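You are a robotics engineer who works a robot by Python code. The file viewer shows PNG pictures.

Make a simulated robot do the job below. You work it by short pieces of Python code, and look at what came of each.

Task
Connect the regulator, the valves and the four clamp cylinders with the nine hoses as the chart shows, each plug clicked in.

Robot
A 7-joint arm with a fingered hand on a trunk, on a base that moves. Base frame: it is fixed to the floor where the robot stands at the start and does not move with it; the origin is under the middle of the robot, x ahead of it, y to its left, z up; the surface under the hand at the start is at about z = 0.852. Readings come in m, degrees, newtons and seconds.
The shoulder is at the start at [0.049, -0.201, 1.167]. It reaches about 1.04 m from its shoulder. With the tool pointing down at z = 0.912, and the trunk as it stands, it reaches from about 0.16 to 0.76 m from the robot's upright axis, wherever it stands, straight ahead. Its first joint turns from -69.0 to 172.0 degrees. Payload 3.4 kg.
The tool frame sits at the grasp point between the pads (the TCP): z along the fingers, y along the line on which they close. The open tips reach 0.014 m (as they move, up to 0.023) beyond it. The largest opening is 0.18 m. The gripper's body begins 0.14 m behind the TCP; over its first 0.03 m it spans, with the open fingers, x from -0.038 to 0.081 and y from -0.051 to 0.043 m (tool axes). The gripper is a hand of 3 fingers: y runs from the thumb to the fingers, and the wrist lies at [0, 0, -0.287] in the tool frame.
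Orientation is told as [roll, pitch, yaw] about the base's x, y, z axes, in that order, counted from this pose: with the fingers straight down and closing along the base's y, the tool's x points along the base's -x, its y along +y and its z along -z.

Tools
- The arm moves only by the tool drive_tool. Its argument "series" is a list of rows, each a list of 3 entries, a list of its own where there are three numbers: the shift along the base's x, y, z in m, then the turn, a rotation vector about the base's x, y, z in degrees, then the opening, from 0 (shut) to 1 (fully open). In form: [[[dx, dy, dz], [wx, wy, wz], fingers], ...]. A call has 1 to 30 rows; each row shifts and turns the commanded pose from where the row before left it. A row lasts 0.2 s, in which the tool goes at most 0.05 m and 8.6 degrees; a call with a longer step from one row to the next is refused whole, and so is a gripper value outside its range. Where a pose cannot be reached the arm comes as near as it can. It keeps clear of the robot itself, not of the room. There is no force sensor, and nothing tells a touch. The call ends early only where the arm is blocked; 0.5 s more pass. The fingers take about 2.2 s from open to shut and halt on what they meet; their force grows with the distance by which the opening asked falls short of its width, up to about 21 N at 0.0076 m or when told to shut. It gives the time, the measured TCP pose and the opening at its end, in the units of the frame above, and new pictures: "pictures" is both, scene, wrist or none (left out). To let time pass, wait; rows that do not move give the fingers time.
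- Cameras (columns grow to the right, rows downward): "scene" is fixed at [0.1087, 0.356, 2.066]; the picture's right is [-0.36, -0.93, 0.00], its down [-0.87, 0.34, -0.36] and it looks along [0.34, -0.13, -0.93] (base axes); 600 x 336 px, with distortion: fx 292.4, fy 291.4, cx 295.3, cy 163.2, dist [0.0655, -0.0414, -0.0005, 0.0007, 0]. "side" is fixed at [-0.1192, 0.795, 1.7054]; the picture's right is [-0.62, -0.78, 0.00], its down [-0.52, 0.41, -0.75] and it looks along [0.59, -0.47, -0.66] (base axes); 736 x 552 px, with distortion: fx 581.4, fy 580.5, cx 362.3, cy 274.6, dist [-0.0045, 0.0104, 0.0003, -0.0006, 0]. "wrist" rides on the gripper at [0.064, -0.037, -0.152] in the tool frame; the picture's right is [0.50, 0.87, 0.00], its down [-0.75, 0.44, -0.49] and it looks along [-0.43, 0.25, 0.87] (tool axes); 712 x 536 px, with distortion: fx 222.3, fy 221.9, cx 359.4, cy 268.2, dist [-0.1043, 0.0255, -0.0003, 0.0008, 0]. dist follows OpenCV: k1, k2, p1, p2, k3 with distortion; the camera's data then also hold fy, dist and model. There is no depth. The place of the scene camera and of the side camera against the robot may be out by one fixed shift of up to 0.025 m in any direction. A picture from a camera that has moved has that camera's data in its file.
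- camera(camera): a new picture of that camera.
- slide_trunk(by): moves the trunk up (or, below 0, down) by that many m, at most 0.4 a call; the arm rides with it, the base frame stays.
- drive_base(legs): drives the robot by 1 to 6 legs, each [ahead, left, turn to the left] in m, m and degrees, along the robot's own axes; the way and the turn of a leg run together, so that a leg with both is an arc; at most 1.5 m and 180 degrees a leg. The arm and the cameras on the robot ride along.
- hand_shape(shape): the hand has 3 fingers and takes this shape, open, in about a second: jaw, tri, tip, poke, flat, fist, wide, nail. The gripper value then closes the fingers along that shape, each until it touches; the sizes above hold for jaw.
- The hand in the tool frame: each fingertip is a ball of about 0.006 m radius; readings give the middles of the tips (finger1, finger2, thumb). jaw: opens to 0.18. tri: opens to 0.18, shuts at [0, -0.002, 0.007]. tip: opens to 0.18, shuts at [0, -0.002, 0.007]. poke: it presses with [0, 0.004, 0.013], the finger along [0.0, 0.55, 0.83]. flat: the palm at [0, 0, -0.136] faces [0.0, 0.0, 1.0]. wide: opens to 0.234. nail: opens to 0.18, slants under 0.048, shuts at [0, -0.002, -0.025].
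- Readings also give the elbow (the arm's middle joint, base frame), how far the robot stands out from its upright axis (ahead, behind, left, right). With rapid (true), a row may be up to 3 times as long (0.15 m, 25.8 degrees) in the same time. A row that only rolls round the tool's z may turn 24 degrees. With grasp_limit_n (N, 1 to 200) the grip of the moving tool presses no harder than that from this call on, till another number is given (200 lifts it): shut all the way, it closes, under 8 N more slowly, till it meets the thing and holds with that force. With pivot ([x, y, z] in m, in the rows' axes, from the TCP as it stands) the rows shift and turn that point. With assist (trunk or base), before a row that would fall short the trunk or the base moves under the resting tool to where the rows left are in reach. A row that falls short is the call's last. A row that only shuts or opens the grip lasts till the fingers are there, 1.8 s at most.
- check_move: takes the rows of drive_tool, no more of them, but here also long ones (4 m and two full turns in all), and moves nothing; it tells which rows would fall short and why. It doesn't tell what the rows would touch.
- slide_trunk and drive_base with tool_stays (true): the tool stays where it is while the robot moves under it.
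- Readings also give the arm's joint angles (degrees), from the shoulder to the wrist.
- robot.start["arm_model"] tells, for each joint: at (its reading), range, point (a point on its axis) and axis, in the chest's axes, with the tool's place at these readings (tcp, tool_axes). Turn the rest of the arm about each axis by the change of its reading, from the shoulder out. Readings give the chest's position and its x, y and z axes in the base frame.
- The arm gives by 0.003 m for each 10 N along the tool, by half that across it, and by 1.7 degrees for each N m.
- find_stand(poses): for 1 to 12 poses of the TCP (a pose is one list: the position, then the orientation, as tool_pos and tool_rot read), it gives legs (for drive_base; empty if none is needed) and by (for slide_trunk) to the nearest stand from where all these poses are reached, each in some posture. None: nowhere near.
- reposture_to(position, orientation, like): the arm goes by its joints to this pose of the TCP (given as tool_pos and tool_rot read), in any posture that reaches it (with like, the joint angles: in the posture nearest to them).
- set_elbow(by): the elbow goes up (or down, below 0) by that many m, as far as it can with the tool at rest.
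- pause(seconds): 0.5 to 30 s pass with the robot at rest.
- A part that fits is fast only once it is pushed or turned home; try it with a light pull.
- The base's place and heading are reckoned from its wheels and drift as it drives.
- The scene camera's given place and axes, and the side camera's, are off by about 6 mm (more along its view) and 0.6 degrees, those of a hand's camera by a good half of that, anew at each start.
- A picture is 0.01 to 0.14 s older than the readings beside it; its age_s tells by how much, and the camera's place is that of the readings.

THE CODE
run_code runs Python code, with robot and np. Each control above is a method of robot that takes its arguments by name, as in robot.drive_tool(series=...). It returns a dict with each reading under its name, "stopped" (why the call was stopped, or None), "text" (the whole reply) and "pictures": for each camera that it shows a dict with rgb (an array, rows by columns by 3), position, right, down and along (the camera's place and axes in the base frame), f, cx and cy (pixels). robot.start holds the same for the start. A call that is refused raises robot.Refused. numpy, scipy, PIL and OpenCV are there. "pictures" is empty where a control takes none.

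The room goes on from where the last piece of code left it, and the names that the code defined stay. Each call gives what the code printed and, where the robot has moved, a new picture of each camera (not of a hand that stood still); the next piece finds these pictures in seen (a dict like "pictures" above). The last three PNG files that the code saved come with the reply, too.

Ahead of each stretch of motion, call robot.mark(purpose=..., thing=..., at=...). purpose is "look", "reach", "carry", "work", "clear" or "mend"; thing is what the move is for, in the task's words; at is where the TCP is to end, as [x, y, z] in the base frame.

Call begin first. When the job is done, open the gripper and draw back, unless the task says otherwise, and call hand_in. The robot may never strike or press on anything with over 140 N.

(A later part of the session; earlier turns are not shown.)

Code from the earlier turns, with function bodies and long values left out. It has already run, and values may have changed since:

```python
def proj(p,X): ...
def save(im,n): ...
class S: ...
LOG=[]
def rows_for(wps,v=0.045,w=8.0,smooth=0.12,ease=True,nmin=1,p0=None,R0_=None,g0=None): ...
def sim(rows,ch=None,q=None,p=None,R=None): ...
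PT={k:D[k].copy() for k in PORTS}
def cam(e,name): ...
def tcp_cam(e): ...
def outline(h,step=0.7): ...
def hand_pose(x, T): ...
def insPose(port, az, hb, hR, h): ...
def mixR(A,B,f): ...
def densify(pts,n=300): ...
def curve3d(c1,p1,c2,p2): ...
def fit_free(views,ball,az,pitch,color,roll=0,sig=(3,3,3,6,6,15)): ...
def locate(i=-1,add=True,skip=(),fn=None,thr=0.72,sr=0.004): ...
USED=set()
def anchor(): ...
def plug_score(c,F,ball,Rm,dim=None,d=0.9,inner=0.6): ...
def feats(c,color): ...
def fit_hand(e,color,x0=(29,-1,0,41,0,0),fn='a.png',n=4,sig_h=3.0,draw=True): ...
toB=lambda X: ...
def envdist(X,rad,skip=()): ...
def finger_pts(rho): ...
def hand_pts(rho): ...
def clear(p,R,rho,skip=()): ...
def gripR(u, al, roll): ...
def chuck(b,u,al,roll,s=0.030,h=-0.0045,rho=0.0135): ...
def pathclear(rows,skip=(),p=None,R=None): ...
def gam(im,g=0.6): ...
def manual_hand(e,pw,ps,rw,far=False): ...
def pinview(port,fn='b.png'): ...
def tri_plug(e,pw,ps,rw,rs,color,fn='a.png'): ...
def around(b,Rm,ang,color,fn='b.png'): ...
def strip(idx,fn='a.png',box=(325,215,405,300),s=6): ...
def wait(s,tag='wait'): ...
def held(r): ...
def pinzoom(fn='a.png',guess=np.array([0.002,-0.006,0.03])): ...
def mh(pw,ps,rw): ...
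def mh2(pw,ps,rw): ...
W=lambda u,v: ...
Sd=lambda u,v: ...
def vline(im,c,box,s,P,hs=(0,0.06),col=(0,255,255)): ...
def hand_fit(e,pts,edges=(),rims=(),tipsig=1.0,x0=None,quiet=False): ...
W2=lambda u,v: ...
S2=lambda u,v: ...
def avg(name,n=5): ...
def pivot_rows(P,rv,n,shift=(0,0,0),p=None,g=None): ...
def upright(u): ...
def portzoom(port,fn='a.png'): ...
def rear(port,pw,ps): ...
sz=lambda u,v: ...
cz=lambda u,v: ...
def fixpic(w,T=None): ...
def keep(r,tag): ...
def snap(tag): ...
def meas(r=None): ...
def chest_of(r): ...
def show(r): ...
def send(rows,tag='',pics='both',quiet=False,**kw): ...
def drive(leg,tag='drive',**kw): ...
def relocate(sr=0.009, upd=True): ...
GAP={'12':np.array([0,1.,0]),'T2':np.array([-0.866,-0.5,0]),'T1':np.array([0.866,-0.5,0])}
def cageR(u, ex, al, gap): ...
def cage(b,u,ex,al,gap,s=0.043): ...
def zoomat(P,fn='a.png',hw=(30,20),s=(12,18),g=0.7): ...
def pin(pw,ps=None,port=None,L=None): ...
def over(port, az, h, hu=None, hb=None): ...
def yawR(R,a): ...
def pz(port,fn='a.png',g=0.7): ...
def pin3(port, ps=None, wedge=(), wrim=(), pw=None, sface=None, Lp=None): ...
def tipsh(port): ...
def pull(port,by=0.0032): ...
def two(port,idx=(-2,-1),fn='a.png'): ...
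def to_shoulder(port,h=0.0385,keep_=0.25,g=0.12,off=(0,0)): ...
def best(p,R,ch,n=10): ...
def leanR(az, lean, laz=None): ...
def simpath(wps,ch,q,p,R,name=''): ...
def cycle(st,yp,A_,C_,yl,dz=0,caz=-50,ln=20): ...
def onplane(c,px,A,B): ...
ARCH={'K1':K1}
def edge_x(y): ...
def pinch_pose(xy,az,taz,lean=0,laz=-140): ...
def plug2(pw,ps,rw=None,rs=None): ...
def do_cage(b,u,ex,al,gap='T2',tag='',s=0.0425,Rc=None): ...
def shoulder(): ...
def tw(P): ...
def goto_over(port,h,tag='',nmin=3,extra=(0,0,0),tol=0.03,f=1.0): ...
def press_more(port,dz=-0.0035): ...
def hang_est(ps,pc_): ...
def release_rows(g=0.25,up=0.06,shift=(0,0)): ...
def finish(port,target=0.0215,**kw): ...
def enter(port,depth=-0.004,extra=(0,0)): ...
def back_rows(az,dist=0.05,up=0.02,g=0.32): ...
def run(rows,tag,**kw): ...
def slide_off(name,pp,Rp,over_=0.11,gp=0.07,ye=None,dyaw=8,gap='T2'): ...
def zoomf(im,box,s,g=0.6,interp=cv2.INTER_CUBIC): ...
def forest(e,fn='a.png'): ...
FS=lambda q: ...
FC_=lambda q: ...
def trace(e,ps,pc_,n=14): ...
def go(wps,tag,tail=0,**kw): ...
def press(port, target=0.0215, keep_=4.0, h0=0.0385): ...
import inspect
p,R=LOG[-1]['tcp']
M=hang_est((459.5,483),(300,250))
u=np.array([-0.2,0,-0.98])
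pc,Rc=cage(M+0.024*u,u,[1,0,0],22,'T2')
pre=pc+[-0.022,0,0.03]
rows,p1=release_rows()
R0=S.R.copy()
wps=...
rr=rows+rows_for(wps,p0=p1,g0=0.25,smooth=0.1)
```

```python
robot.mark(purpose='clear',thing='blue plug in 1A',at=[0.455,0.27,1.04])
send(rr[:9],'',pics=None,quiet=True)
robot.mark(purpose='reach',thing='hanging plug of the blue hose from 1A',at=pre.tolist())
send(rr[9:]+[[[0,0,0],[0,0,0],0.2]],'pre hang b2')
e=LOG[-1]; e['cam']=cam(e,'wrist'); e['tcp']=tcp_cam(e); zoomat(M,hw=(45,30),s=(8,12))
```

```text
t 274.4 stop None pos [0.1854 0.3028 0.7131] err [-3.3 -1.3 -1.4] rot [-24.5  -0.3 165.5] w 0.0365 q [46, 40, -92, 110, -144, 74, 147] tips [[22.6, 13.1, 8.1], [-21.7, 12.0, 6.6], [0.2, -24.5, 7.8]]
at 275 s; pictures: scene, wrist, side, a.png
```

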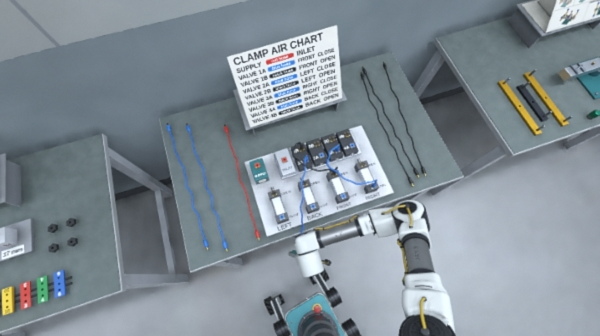

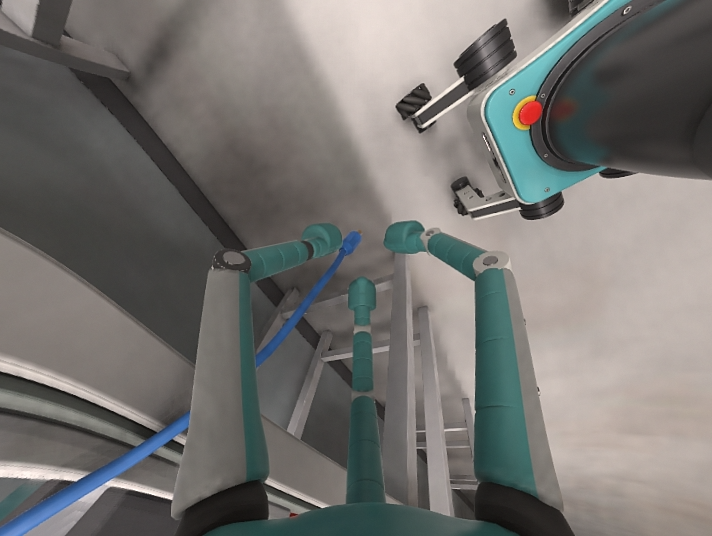

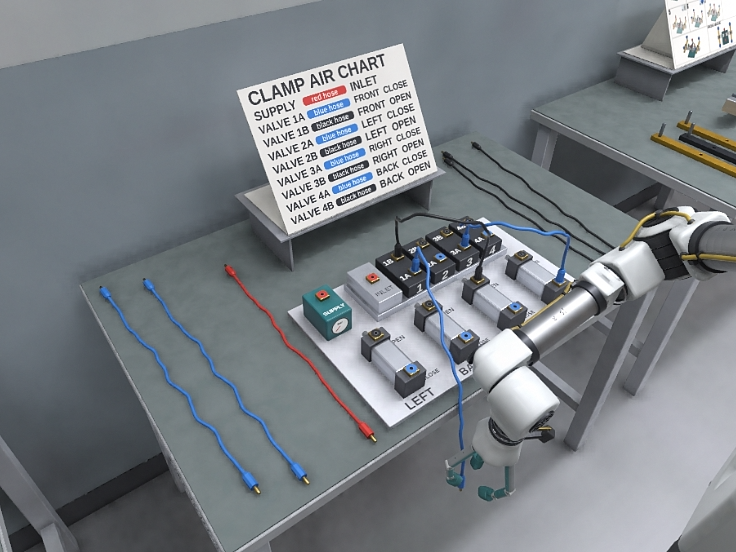

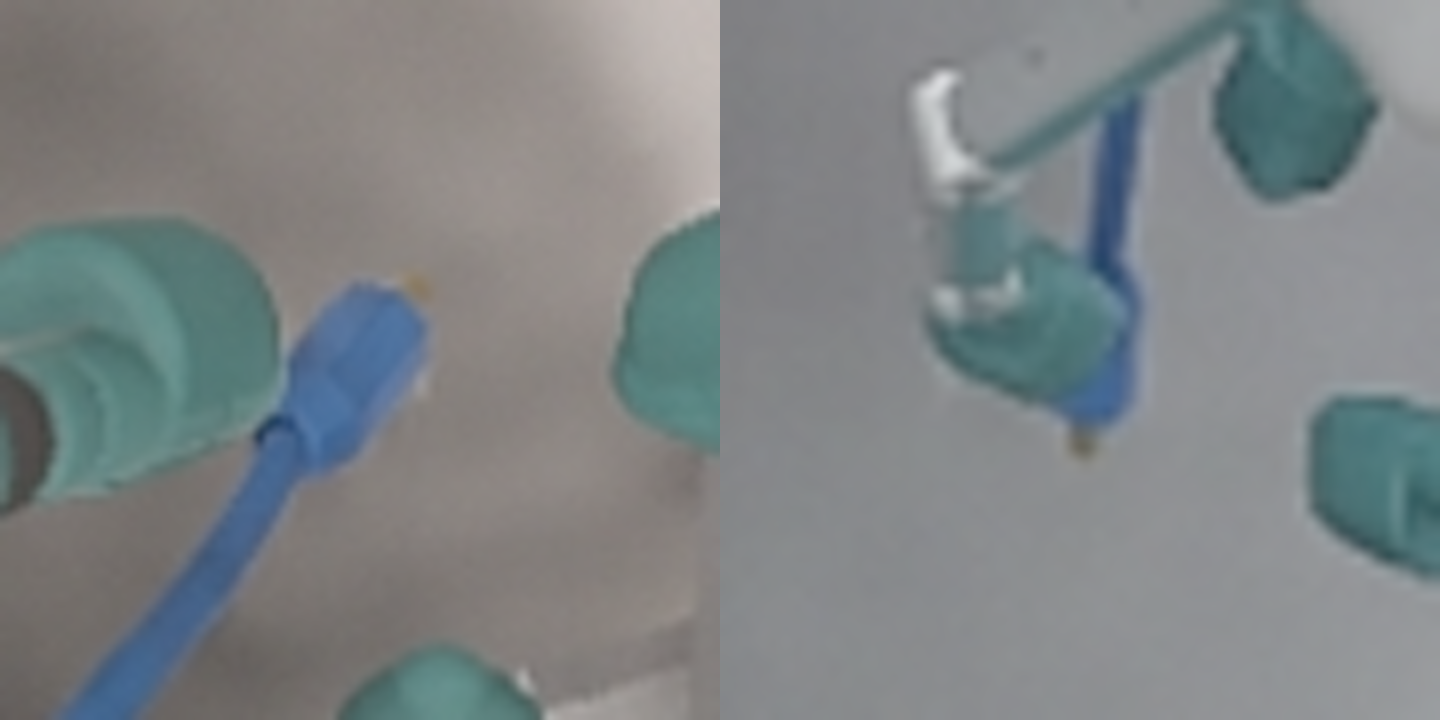

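```python
print(S.r['tool_rot'])
S.az0,S.pit0=180,80
bh,uh=plug2((415,289),(1083,441),rw=(290,432),rs=(1108,268))
print(uh, S.R.T@(bh-S.p), S.R.T@uh)
```

```text
[-5.3, -8.9, 30.9]
  ball [0.2056 0.3049 0.638 ] az 146 pitch 79 res [-0.8, 0.4, 1.0, 1.2, -0.2, 0.0, -0.0, 0.4, -0.6, -0.0]
[-0.1536  0.1021 -0.9828] [-0.0027 -0.0007  0.0783] [0.2343 0.2532 0.9386]
at 275 s; pictures: none, as the robot has not moved
```

```python
do_cage(bh,uh,[1,0,0],22,tag='b2b',Rc=S.R.copy()); pz(None)
```

```text
least clearance 34.6 mm ('table', 65) row 4 of 7
t 277.6 stop None pos [0.2121 0.3032 0.6867] err [1.2 2.6 0. ] rot [-24.5  -0.3 165.5] w 0.0080 q [46, 38, -92, 102, -143, 70, 143] tips [[6.0, 3.2, 7.0], [-7.9, 4.5, 7.1], [-0.3, -10.4, 6.9]]
  rho [7.9 9.  9.5]
  predicted ball px [417 285]  predicted ball px [1094  461]
at 278 s; pictures: scene, wrist, side, a.png
```

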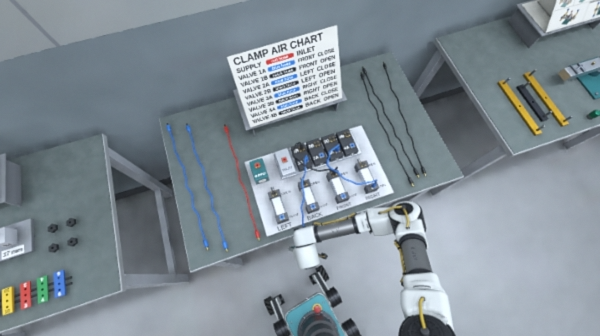

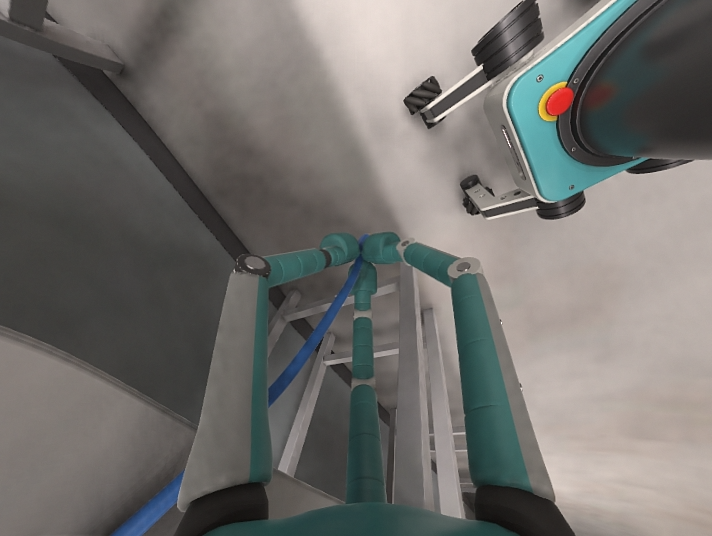

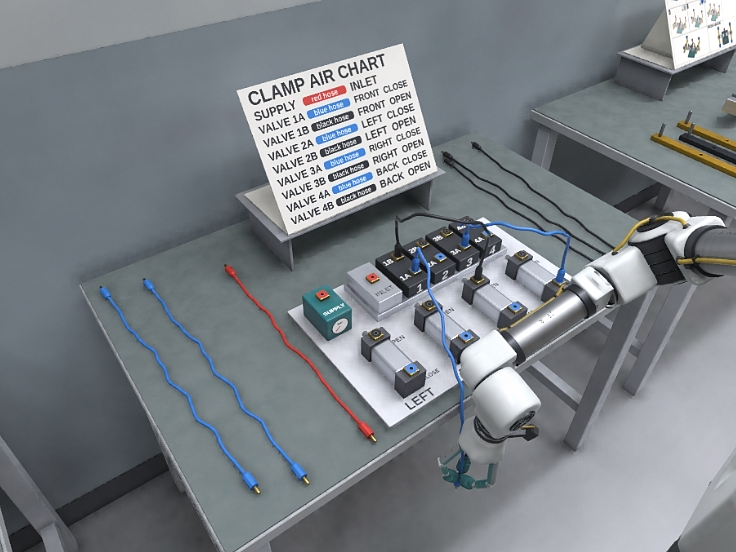

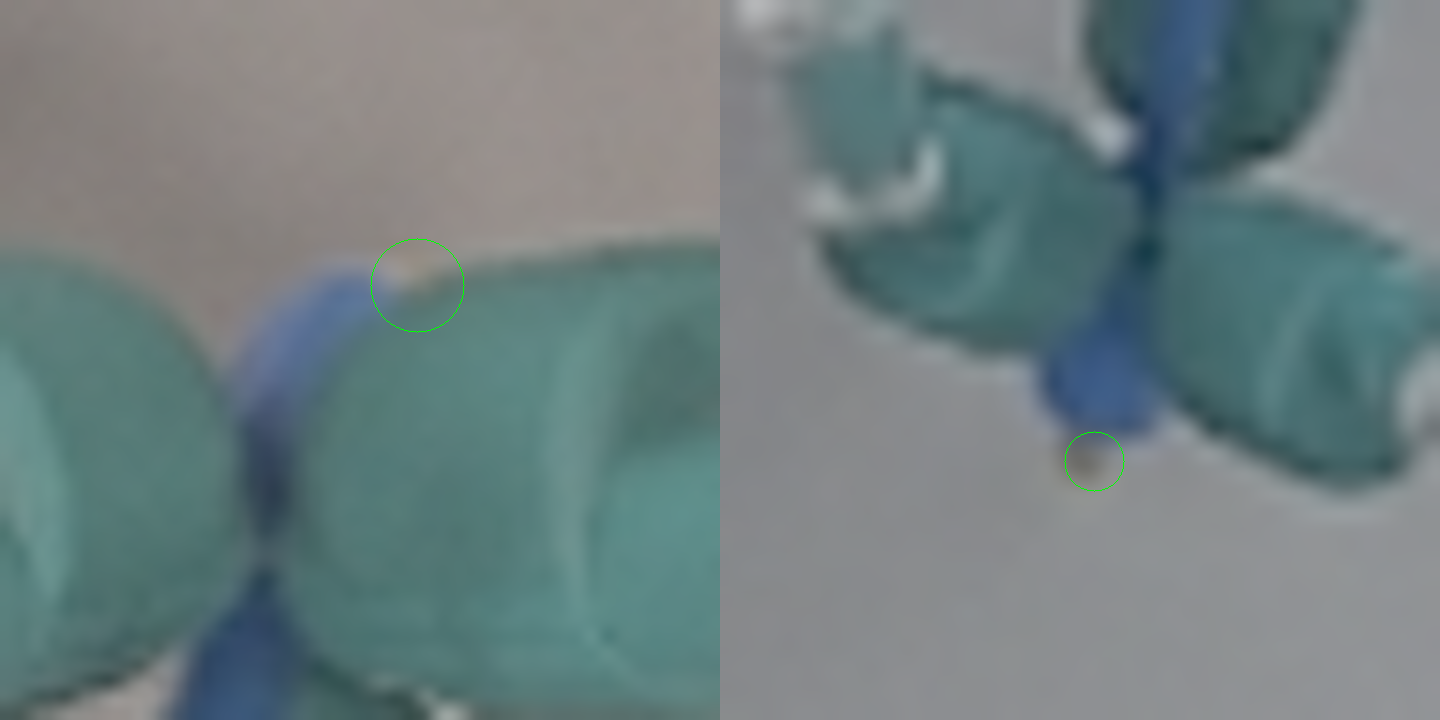

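```python
pin((408,291),(1079,458)); forest(LOG[-1])
```

```text
hb [ 5.   6.6 52.5] L 46.4 hu [0.117 0.151 0.982] alpha 11.0 res [[-0.1, 0.1], [0.1, 0.1]] axis [ 0.004  0.073 -0.997]
at 278 s; pictures: a.png
```

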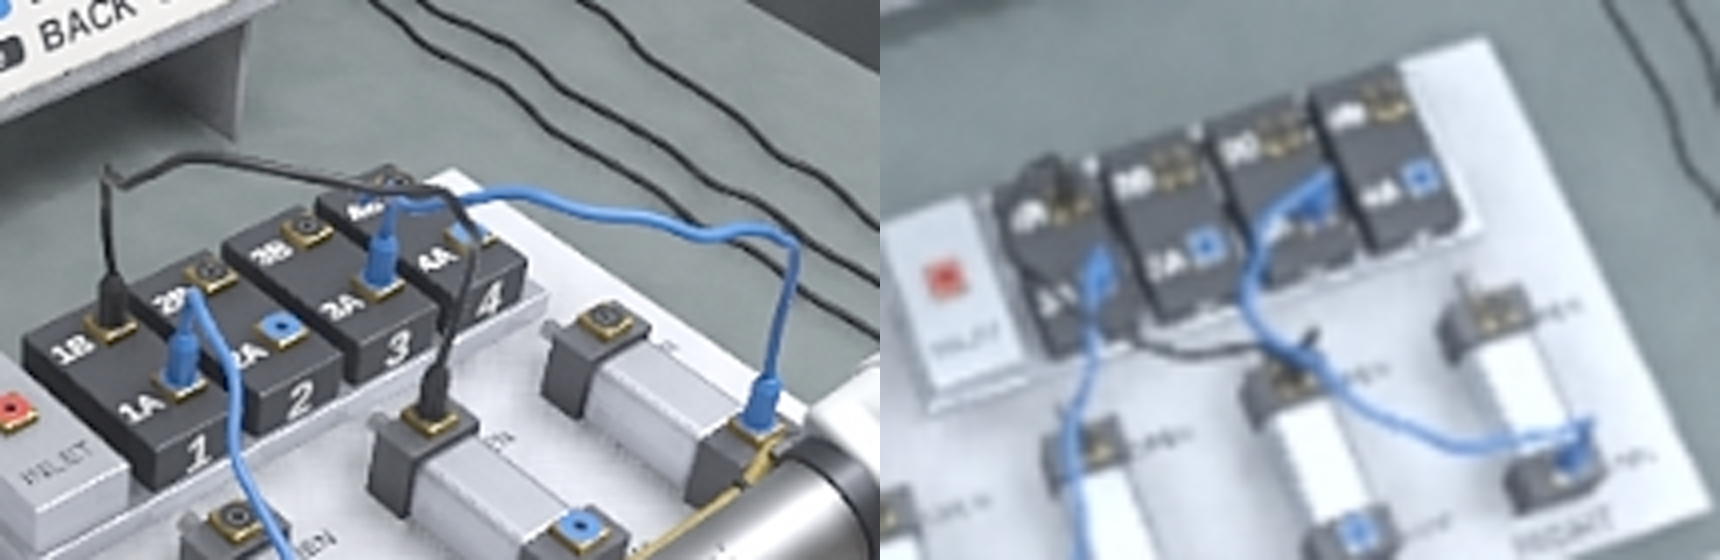

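```python
e=LOG[-1]
ARCH['B3']=trace(e,[(382,240),(392,203),(430,205),(510,192),(600,212),(690,235),(760,230),(795,245),(785,320),(768,385)],[(1315,200),(1330,178),(1275,210),(1250,270),(1262,320),(1320,370),(1380,415),(1460,443),(1540,437),(1585,425),(1578,455)])
ARCH['K1']=trace(e,[(112,280),(106,172),(122,184),(190,157),(280,170),(360,190),(440,192),(472,230),(455,310),(437,375)],[(1050,180),(1045,160),(1020,220),(1050,270),(1100,305),(1150,340),(1210,352),(1280,348),(1312,332),(1300,360)])
print(ARCH['B3'].round(3)); print(ARCH['K1'].round(3))
```

```text
length 0.554
  length 0.523
[[ 0.518  0.017  0.935]
 [ 0.513  0.031  0.961]
 [ 0.494  0.058  0.989]
 [ 0.472  0.084  1.014]
 [ 0.445  0.104  1.041]
 [ 0.413  0.113  1.066]
 [ 0.378  0.106  1.089]
 [ 0.342  0.085  1.089]
 [ 0.317  0.053  1.079]
 [ 0.308  0.014  1.067]
 [ 0.31  -0.019  1.04 ]
 [ 0.314 -0.039  1.003]
 [ 0.321 -0.053  0.964]
 [ 0.321 -0.059  0.929]]
[[0.576 0.167 0.963]
 [0.569 0.177 1.001]
 [0.558 0.188 1.038]
 [0.528 0.204 1.055]
 [0.497 0.213 1.078]
 [0.467 0.211 1.105]
 [0.433 0.193 1.107]
 [0.405 0.165 1.103]
 [0.394 0.132 1.088]
 [0.401 0.105 1.059]
 [0.411 0.084 1.026]
 [0.422 0.071 0.99 ]
 [0.433 0.061 0.952]
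 [0.432 0.064 0.924]]
at 278 s; pictures: none, as the robot has not moved
```

```python
pI,RI=over('FC',-35,0.02)
R0=S.R.copy()
wps=[((0.185,0.30,0.78),R0,None,0.03),((0.17,0.28,0.98),mixR(R0,RI,0.4)),((0.235,0.19,1.02),RI),(pI+[-0.012,0.03,0.022],RI,None,0.03),(pI,RI,None,0.015)]
robot.mark(purpose='carry',thing='blue hose plug to FRONT CLOSE',at=pI.tolist())
go(wps,'above FC',tail=1,smooth=0.08); locate(skip=('FC',)); pz('FC')
```

```text
least clearance 34.6 mm ('table', 64) row 0 of 18
sim n 18 q [  71.   78.  -80.  114. -105.   75.   79.] worst 0.0001 margin 7 elbow [ 0.04 -0.19  1.31]
t 281.8 stop None pos [0.3248 0.0766 0.9791] err [ 1.4  1.4 -0.3] rot [ 1.  -8.5 30.4] w 0.0060 q [68, 78, -76, 115, -106, 76, 80] tips [[4.9, 2.4, 6.2], [-6.4, 4.9, 6.4], [0.1, -9.1, 7.4]]
  located with ['2B', '4B', '4A', 'BO'] res 0.11 tcp-S.p [2.7 0.4 1.7] rot [ 0.14 -0.12 -0.33]
  predicted ball px [423 291]  predicted ball px [1076  493]
at 282 s; pictures: scene, wrist, side, a.png
```

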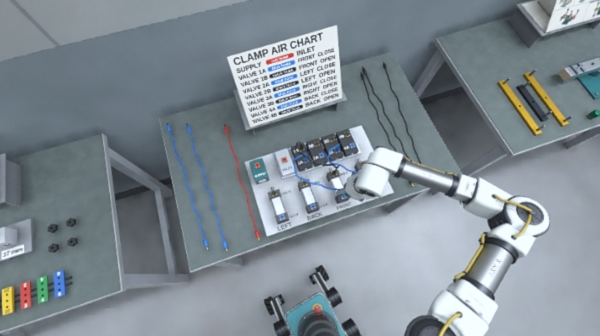

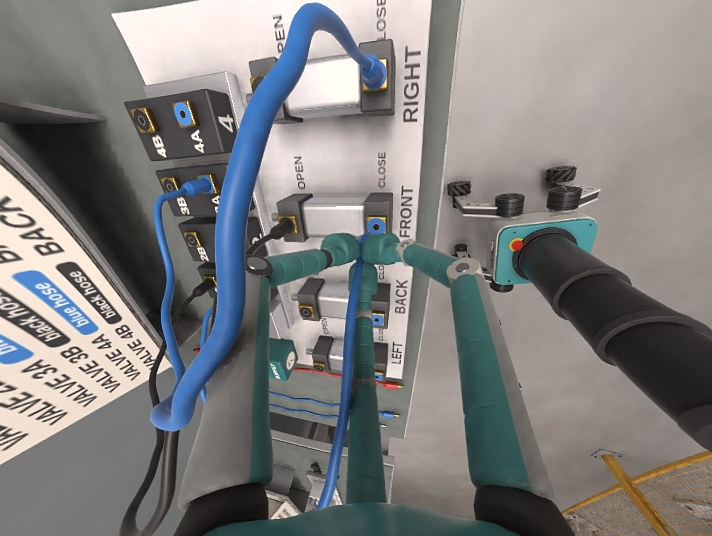

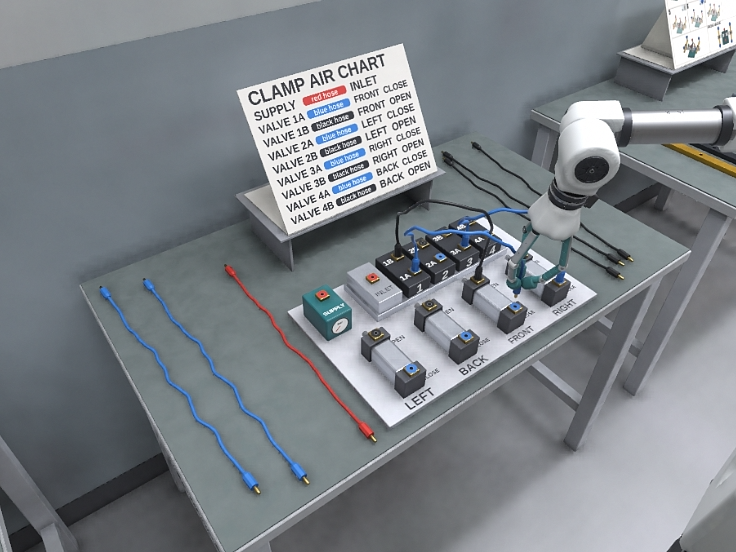

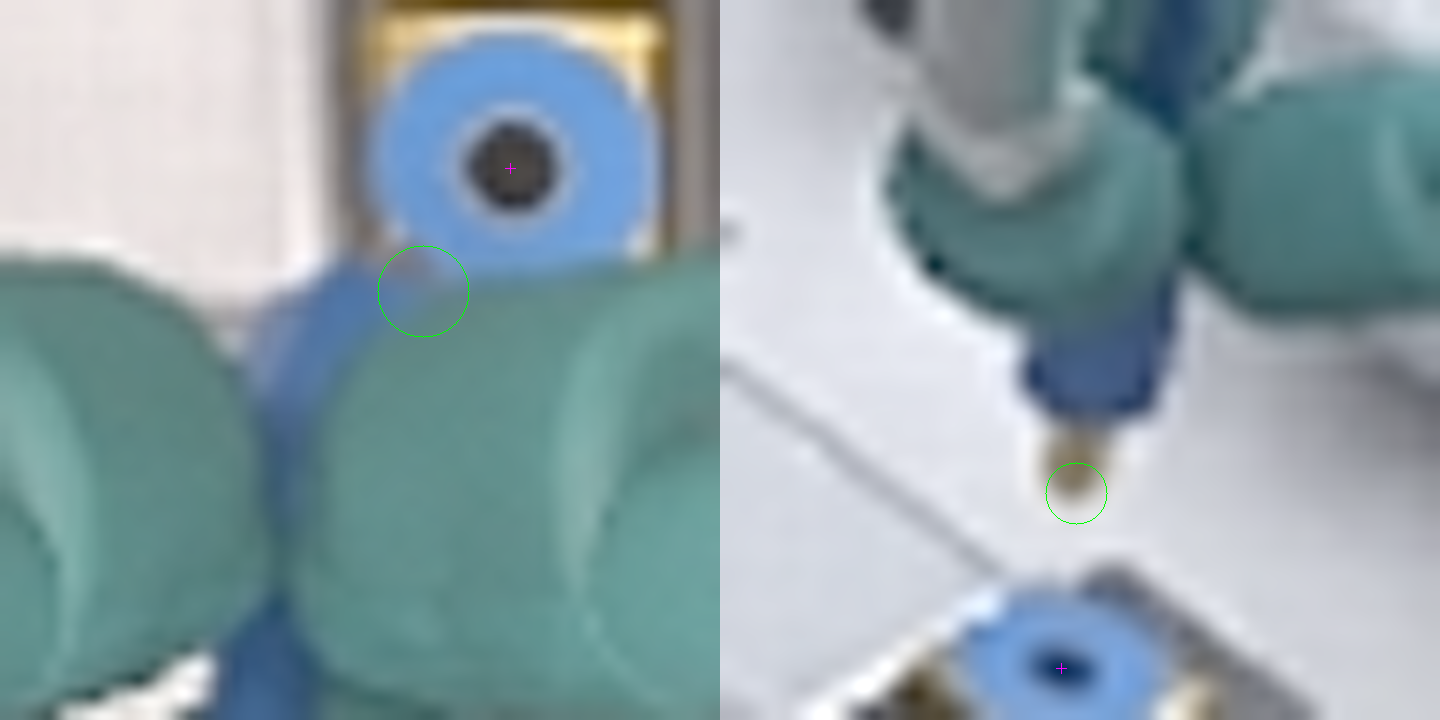

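```python
pin3('FC',ps=(1072,472),pw=(405,282),wrim=[(262,322),(335,262)],Lp=0.045)
goto_over('FC',0.0055,f=0.7)
```

```text
hb [ 5.   4.9 51.7] L 45.5 alpha 9.4 axis [ 0.032 -0.017 -0.999] ball-port [ 4.1 -0.4 22.8] sd [0.28 0.32 0.59] res [-0.1, -0.1, 0.4, 0.4, 0.2, -0.8, 0.3, 0.8, -0.3]
t 282.8 stop None pos [0.3204 0.0791 0.9623] err [-2.8  3.7 -1.6] rot [ 1.4 -8.5 30.6] w 0.0060 q [66, 77, -77, 114, -106, 75, 80] tips [[4.9, 2.4, 6.2], [-6.4, 4.9, 6.4], [0.1, -9.1, 7.4]]
  located with ['2B', '4B', '4A', 'BO'] res 0.08 tcp-S.p [-0.8  2.  -1. ] rot [-0.21  0.17 -0.  ]
  ball-port [-1.   1.8  4.4] axis [ 0.007 -0.009 -1.   ]
  predicted ball px [415 284]  predicted ball px [1085  469]
at 283 s; pictures: scene, wrist, side, a.png
```

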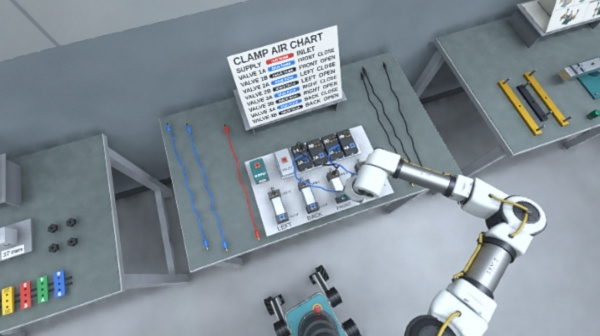

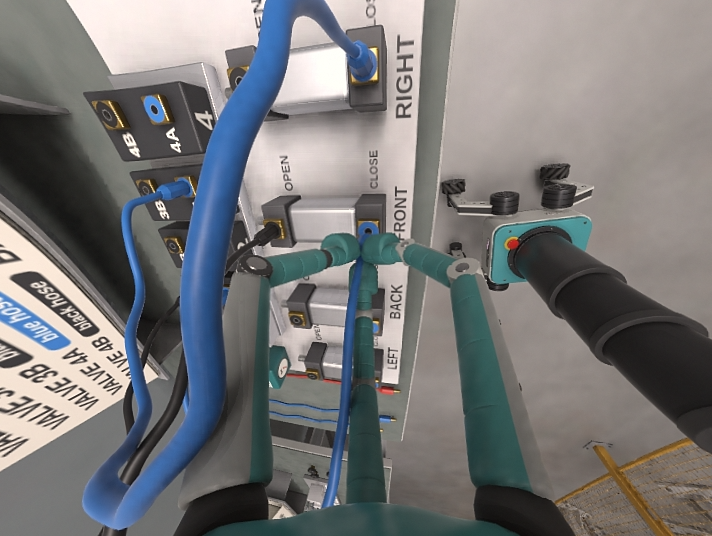

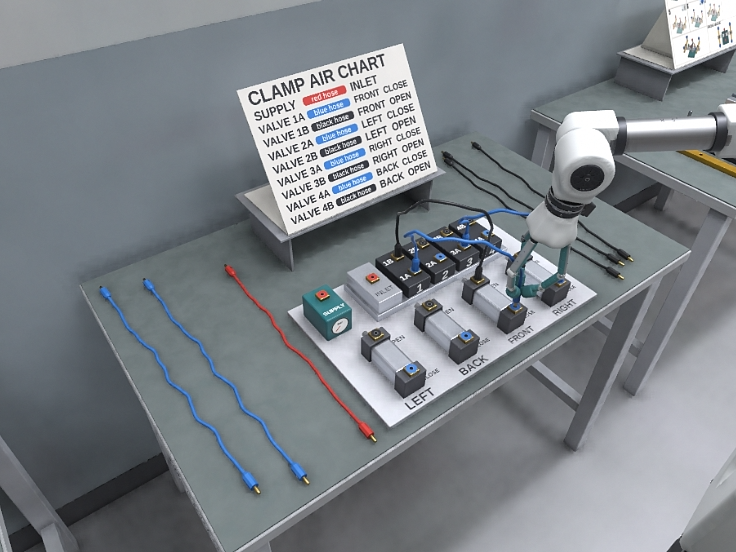

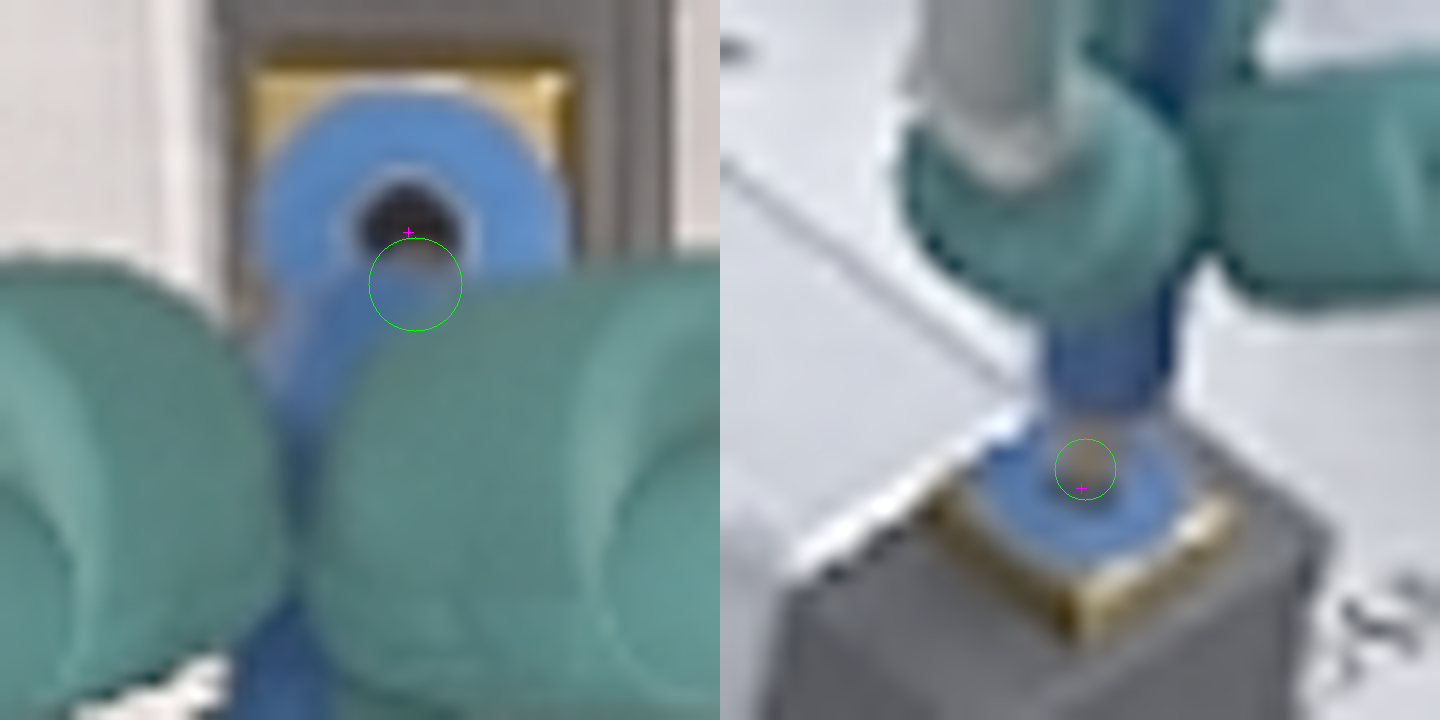

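```python
robot.mark(purpose='work',thing='press blue plug into FRONT CLOSE',at=(PT['FC']+[0,0,0.038]).tolist())
finish('FC')
```

```text
located with ['4B', '4A', 'BO'] res 0.15 tcp-S.p [0.7 0.2 1. ] rot [ 0.09 -0.14  0.05]
  entered: ball-port [ 0.9  0.3 -2.9] give 1.0
  located with ['4B', '4A', 'BO'] res 0.2 tcp-S.p [ 1.4  0.8 12.4] rot [ 0.09 -0.54 -0.03]
  pressed: tips [ 1.   0.7 33.9] give 12.4 mm rho [6.6 9.7 9.8]
  located with ['4B', 'BO'] res 0.13 tcp-S.p [ 1.2  0.1 13.9] rot [ 0.23 -0.74  0.1 ]
  pressed: tips [ 0.1 -0.6 31.9] give 13.9 mm rho [ 6.  10.4 10.4]
  located with ['4B', '4A', 'BO'] res 0.17 tcp-S.p [-0.1  0.1 -0.4] rot [-0.07 -0.02  0.01]
  pulled: tips [-1.3 -0.6 35.7] give -0.4 mm
at 289 s; pictures: scene, wrist, side, a.png
```

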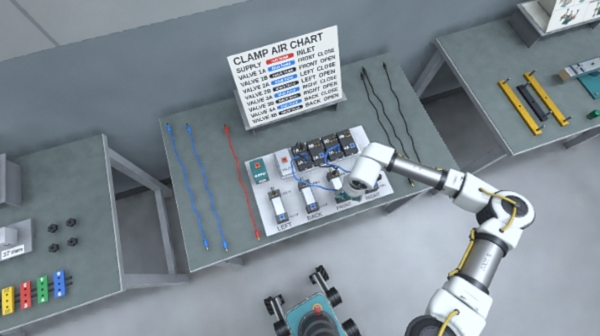

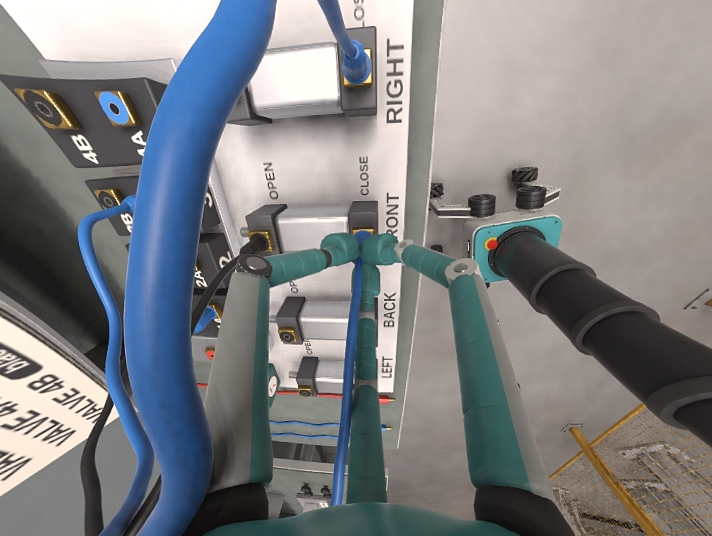

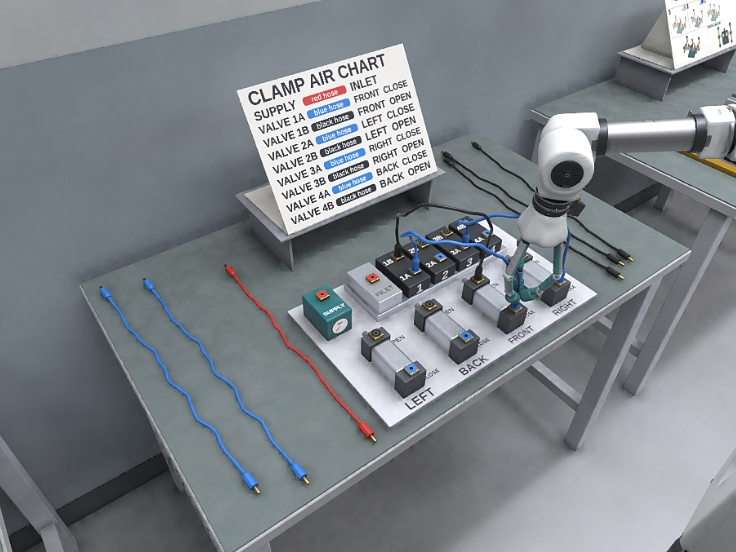

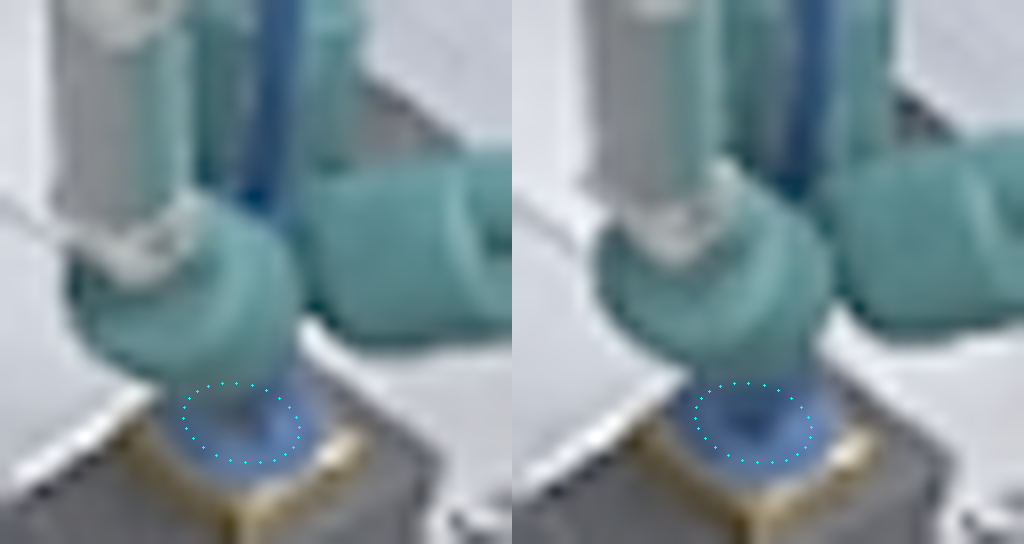

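```python
portzoom('FC')
out=[]
for i in (-5,-4,-3,-2,-1):
    e=LOG[i]; c=cam(e,'side'); m=proj(c,PT['FC']+[0,0,0.03])[0].astype(int); b_=(int(m[0]-16),int(m[1]-22),int(m[0]+16),int(m[1]+22)); a=zoomf(c['rgb'],b_,10,0.65)
    c=e['cam']; m=proj(c,PT['FC']+[0,0,0.022])[0].astype(int); b_=(int(m[0]-20),int(m[1]-20),int(m[0]+20),int(m[1]+35)); b=zoomf(c['rgb'],b_,8,0.65)
    out.append(np.vstack([a,b])); print(e['tag'],(np.array(e['r']['fingertips'])*1e3).round(1).tolist())
save(np.hstack(out),'b.png')
```

```text
tips-port [[-5.0, -2.3, 36.3], [-3.4, 10.5, 35.5], [6.4, -6.0, 36.8]]
just above FC [[4.9, 2.4, 6.2], [-6.4, 4.9, 6.4], [0.1, -9.1, 7.4]]
enter FC [[4.9, 2.4, 6.2], [-6.4, 4.9, 6.4], [0.1, -9.1, 7.4]]
press FC [[5.0, 3.4, 4.7], [-7.9, 7.1, 6.4], [0.2, -9.3, 6.3]]
press+ FC [[3.9, 2.3, 5.3], [-8.4, 7.7, 6.1], [-0.3, -10.5, 5.2]]
pull FC [[3.5, 2.0, 6.2], [-7.9, 8.1, 7.2], [0.0, -9.4, 6.4]]
at 289 s; pictures: a.png, b.png
```

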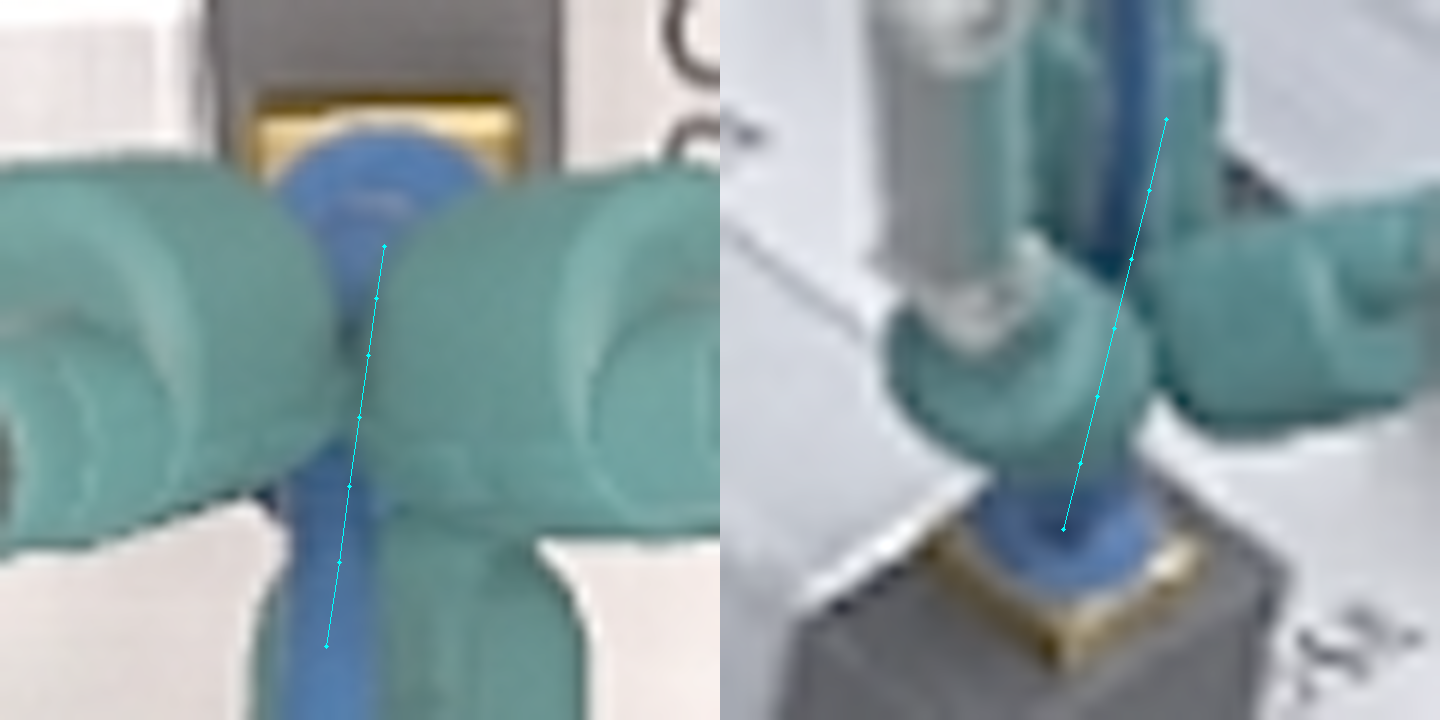

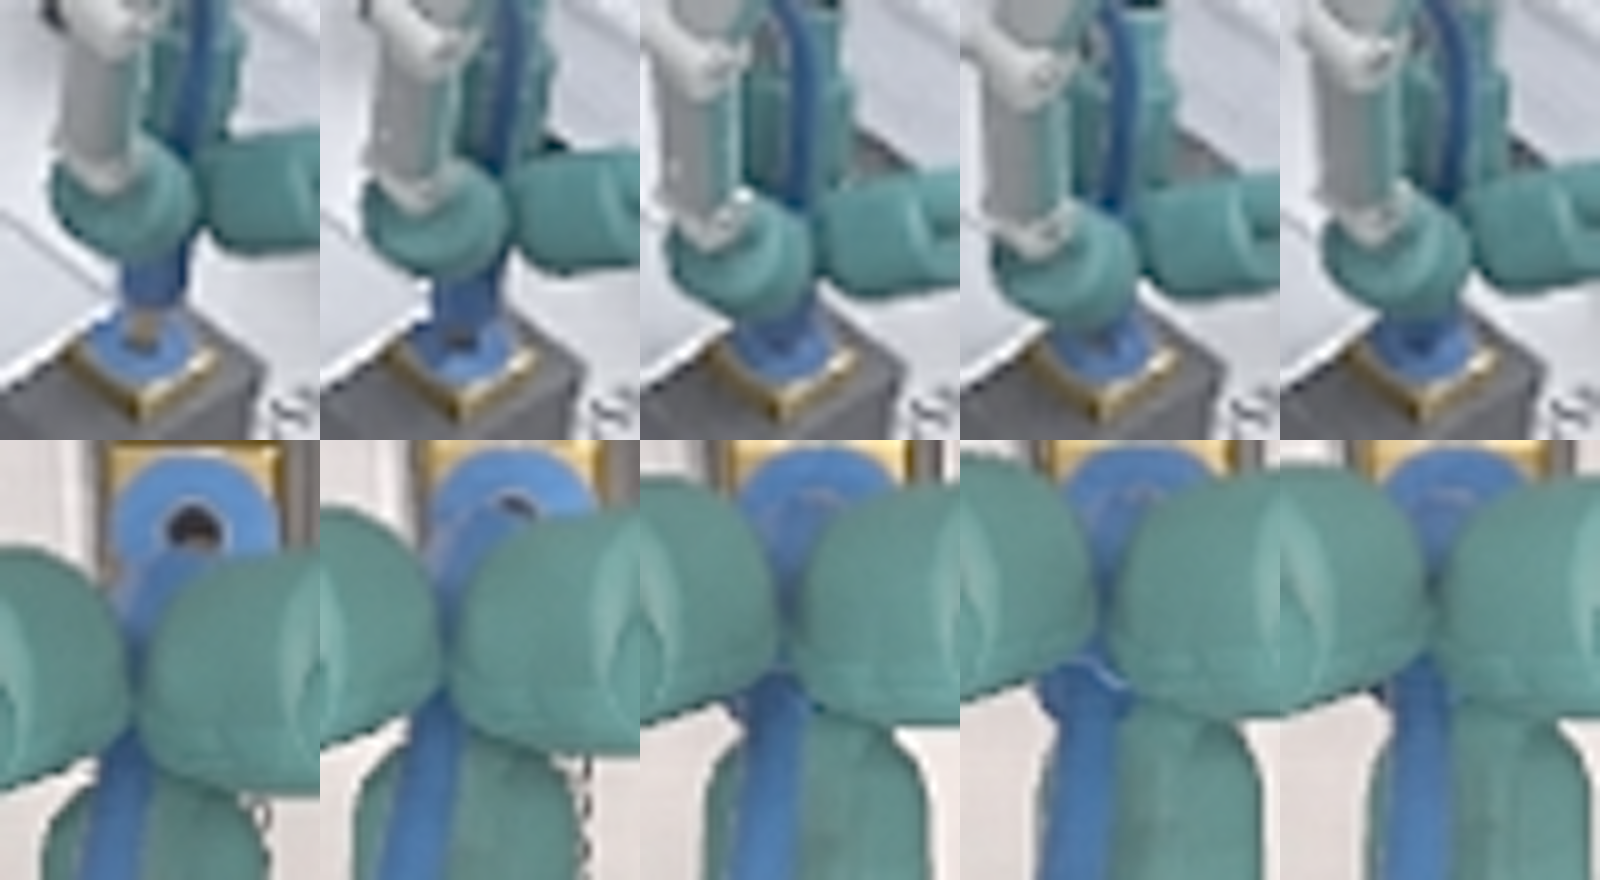

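```python
def circum(T):
    T=np.array(T)[:,:2]; A=2*(T[1:]-T[0]); b=(T[1:]**2).sum(1)-(T[0]**2).sum(); c=np.linalg.solve(A,b); return c,np.linalg.norm(T[0]-c)
e=LOG[-1]; p,R=e['tcp']; print(circum(e['r']['fingertips']), R[:,2], R@GAP['T2'])
robot.mark(purpose='mend',thing='blue plug in FRONT CLOSE: grip anew, centred',at=(PT['FC']+[0,0,0.047]).tolist())
gd=R@GAP['T2']; gd[2]=0; gd/=np.linalg.norm(gd)
c=p+R@[0,0,0.007]; tgt=PT['FC']+0.002*gd+[0,0,0.0405]; d=tgt-c
rows=[[[0,0,-0.003],[0,0,0],S.g],[[d[0]/2,d[1]/2,0],[0,0,0],0.1],[[d[0]/2,d[1]/2,d[2]+0.003],[0,0,0],0.1]]
send(rows,'loosen FC',quiet=True); locate(skip=('FC',)); portzoom('FC')
```

```text
(array([-0.0057, -0.0014]), np.float64(0.009782719966463266)) [ 0.0671  0.006  -0.9977] [0.9032 0.4245 0.0633]
  located with ['4B', '4A', 'BO'] res 0.13 tcp-S.p [ 1.1 -1.4  0.1] rot [ 0.01 -0.03  0.04]
  tips-port [[-11.2, -5.8, 38.5], [4.5, 15.2, 41.4], [16.1, -9.7, 41.5]]
at 290 s; pictures: scene, wrist, side, a.png
```

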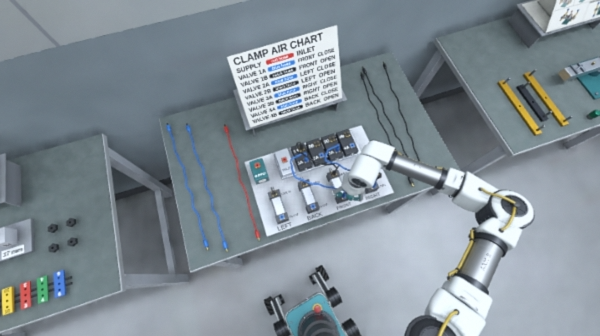

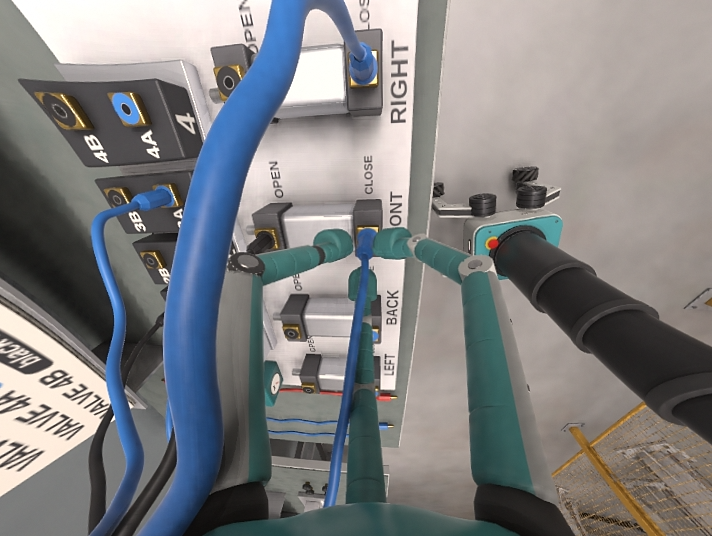

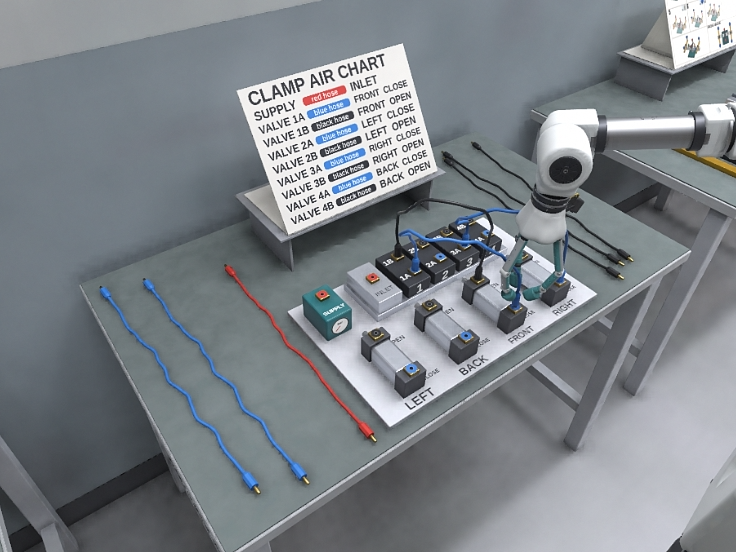

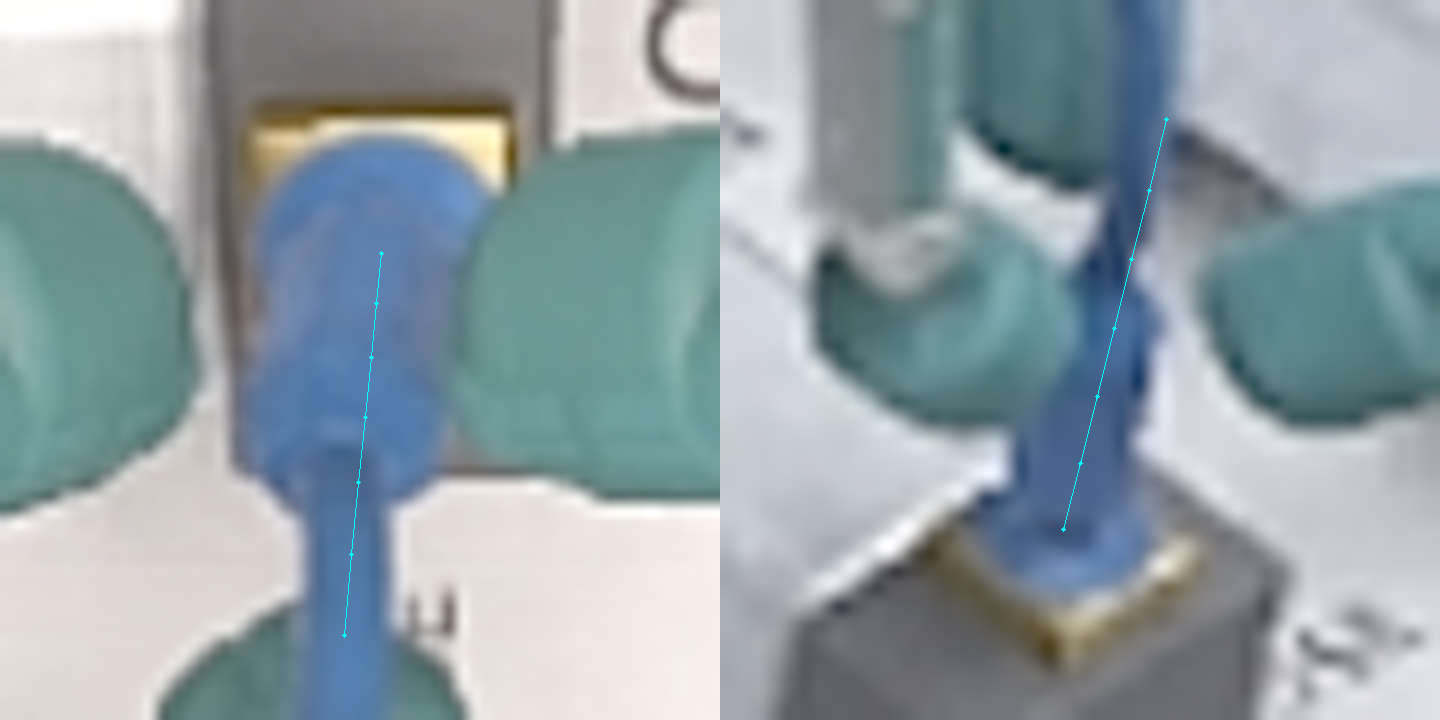

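```python
B=rear('FC',(343,463),(1113,283))
e=LOG[-1]; p,R=e['tcp']; T=np.array(e['r']['fingertips']); print(T*1e3, circum(T), tipsh('FC'))
```

```text
rear-port [ 1.2  0.5 36. ] [[0.1, -0.0], [-0.0, -0.0]]
[[ 12.5   8.7   8.4]
 [-13.9   7.7   6.8]
 [  0.  -16.    7.3]] (array([-0.0004, -0.0003]), np.float64(0.01570890295133107)) [ 2.9414 -0.5748 40.9354]
at 290 s; pictures: none, as the robot has not moved
```

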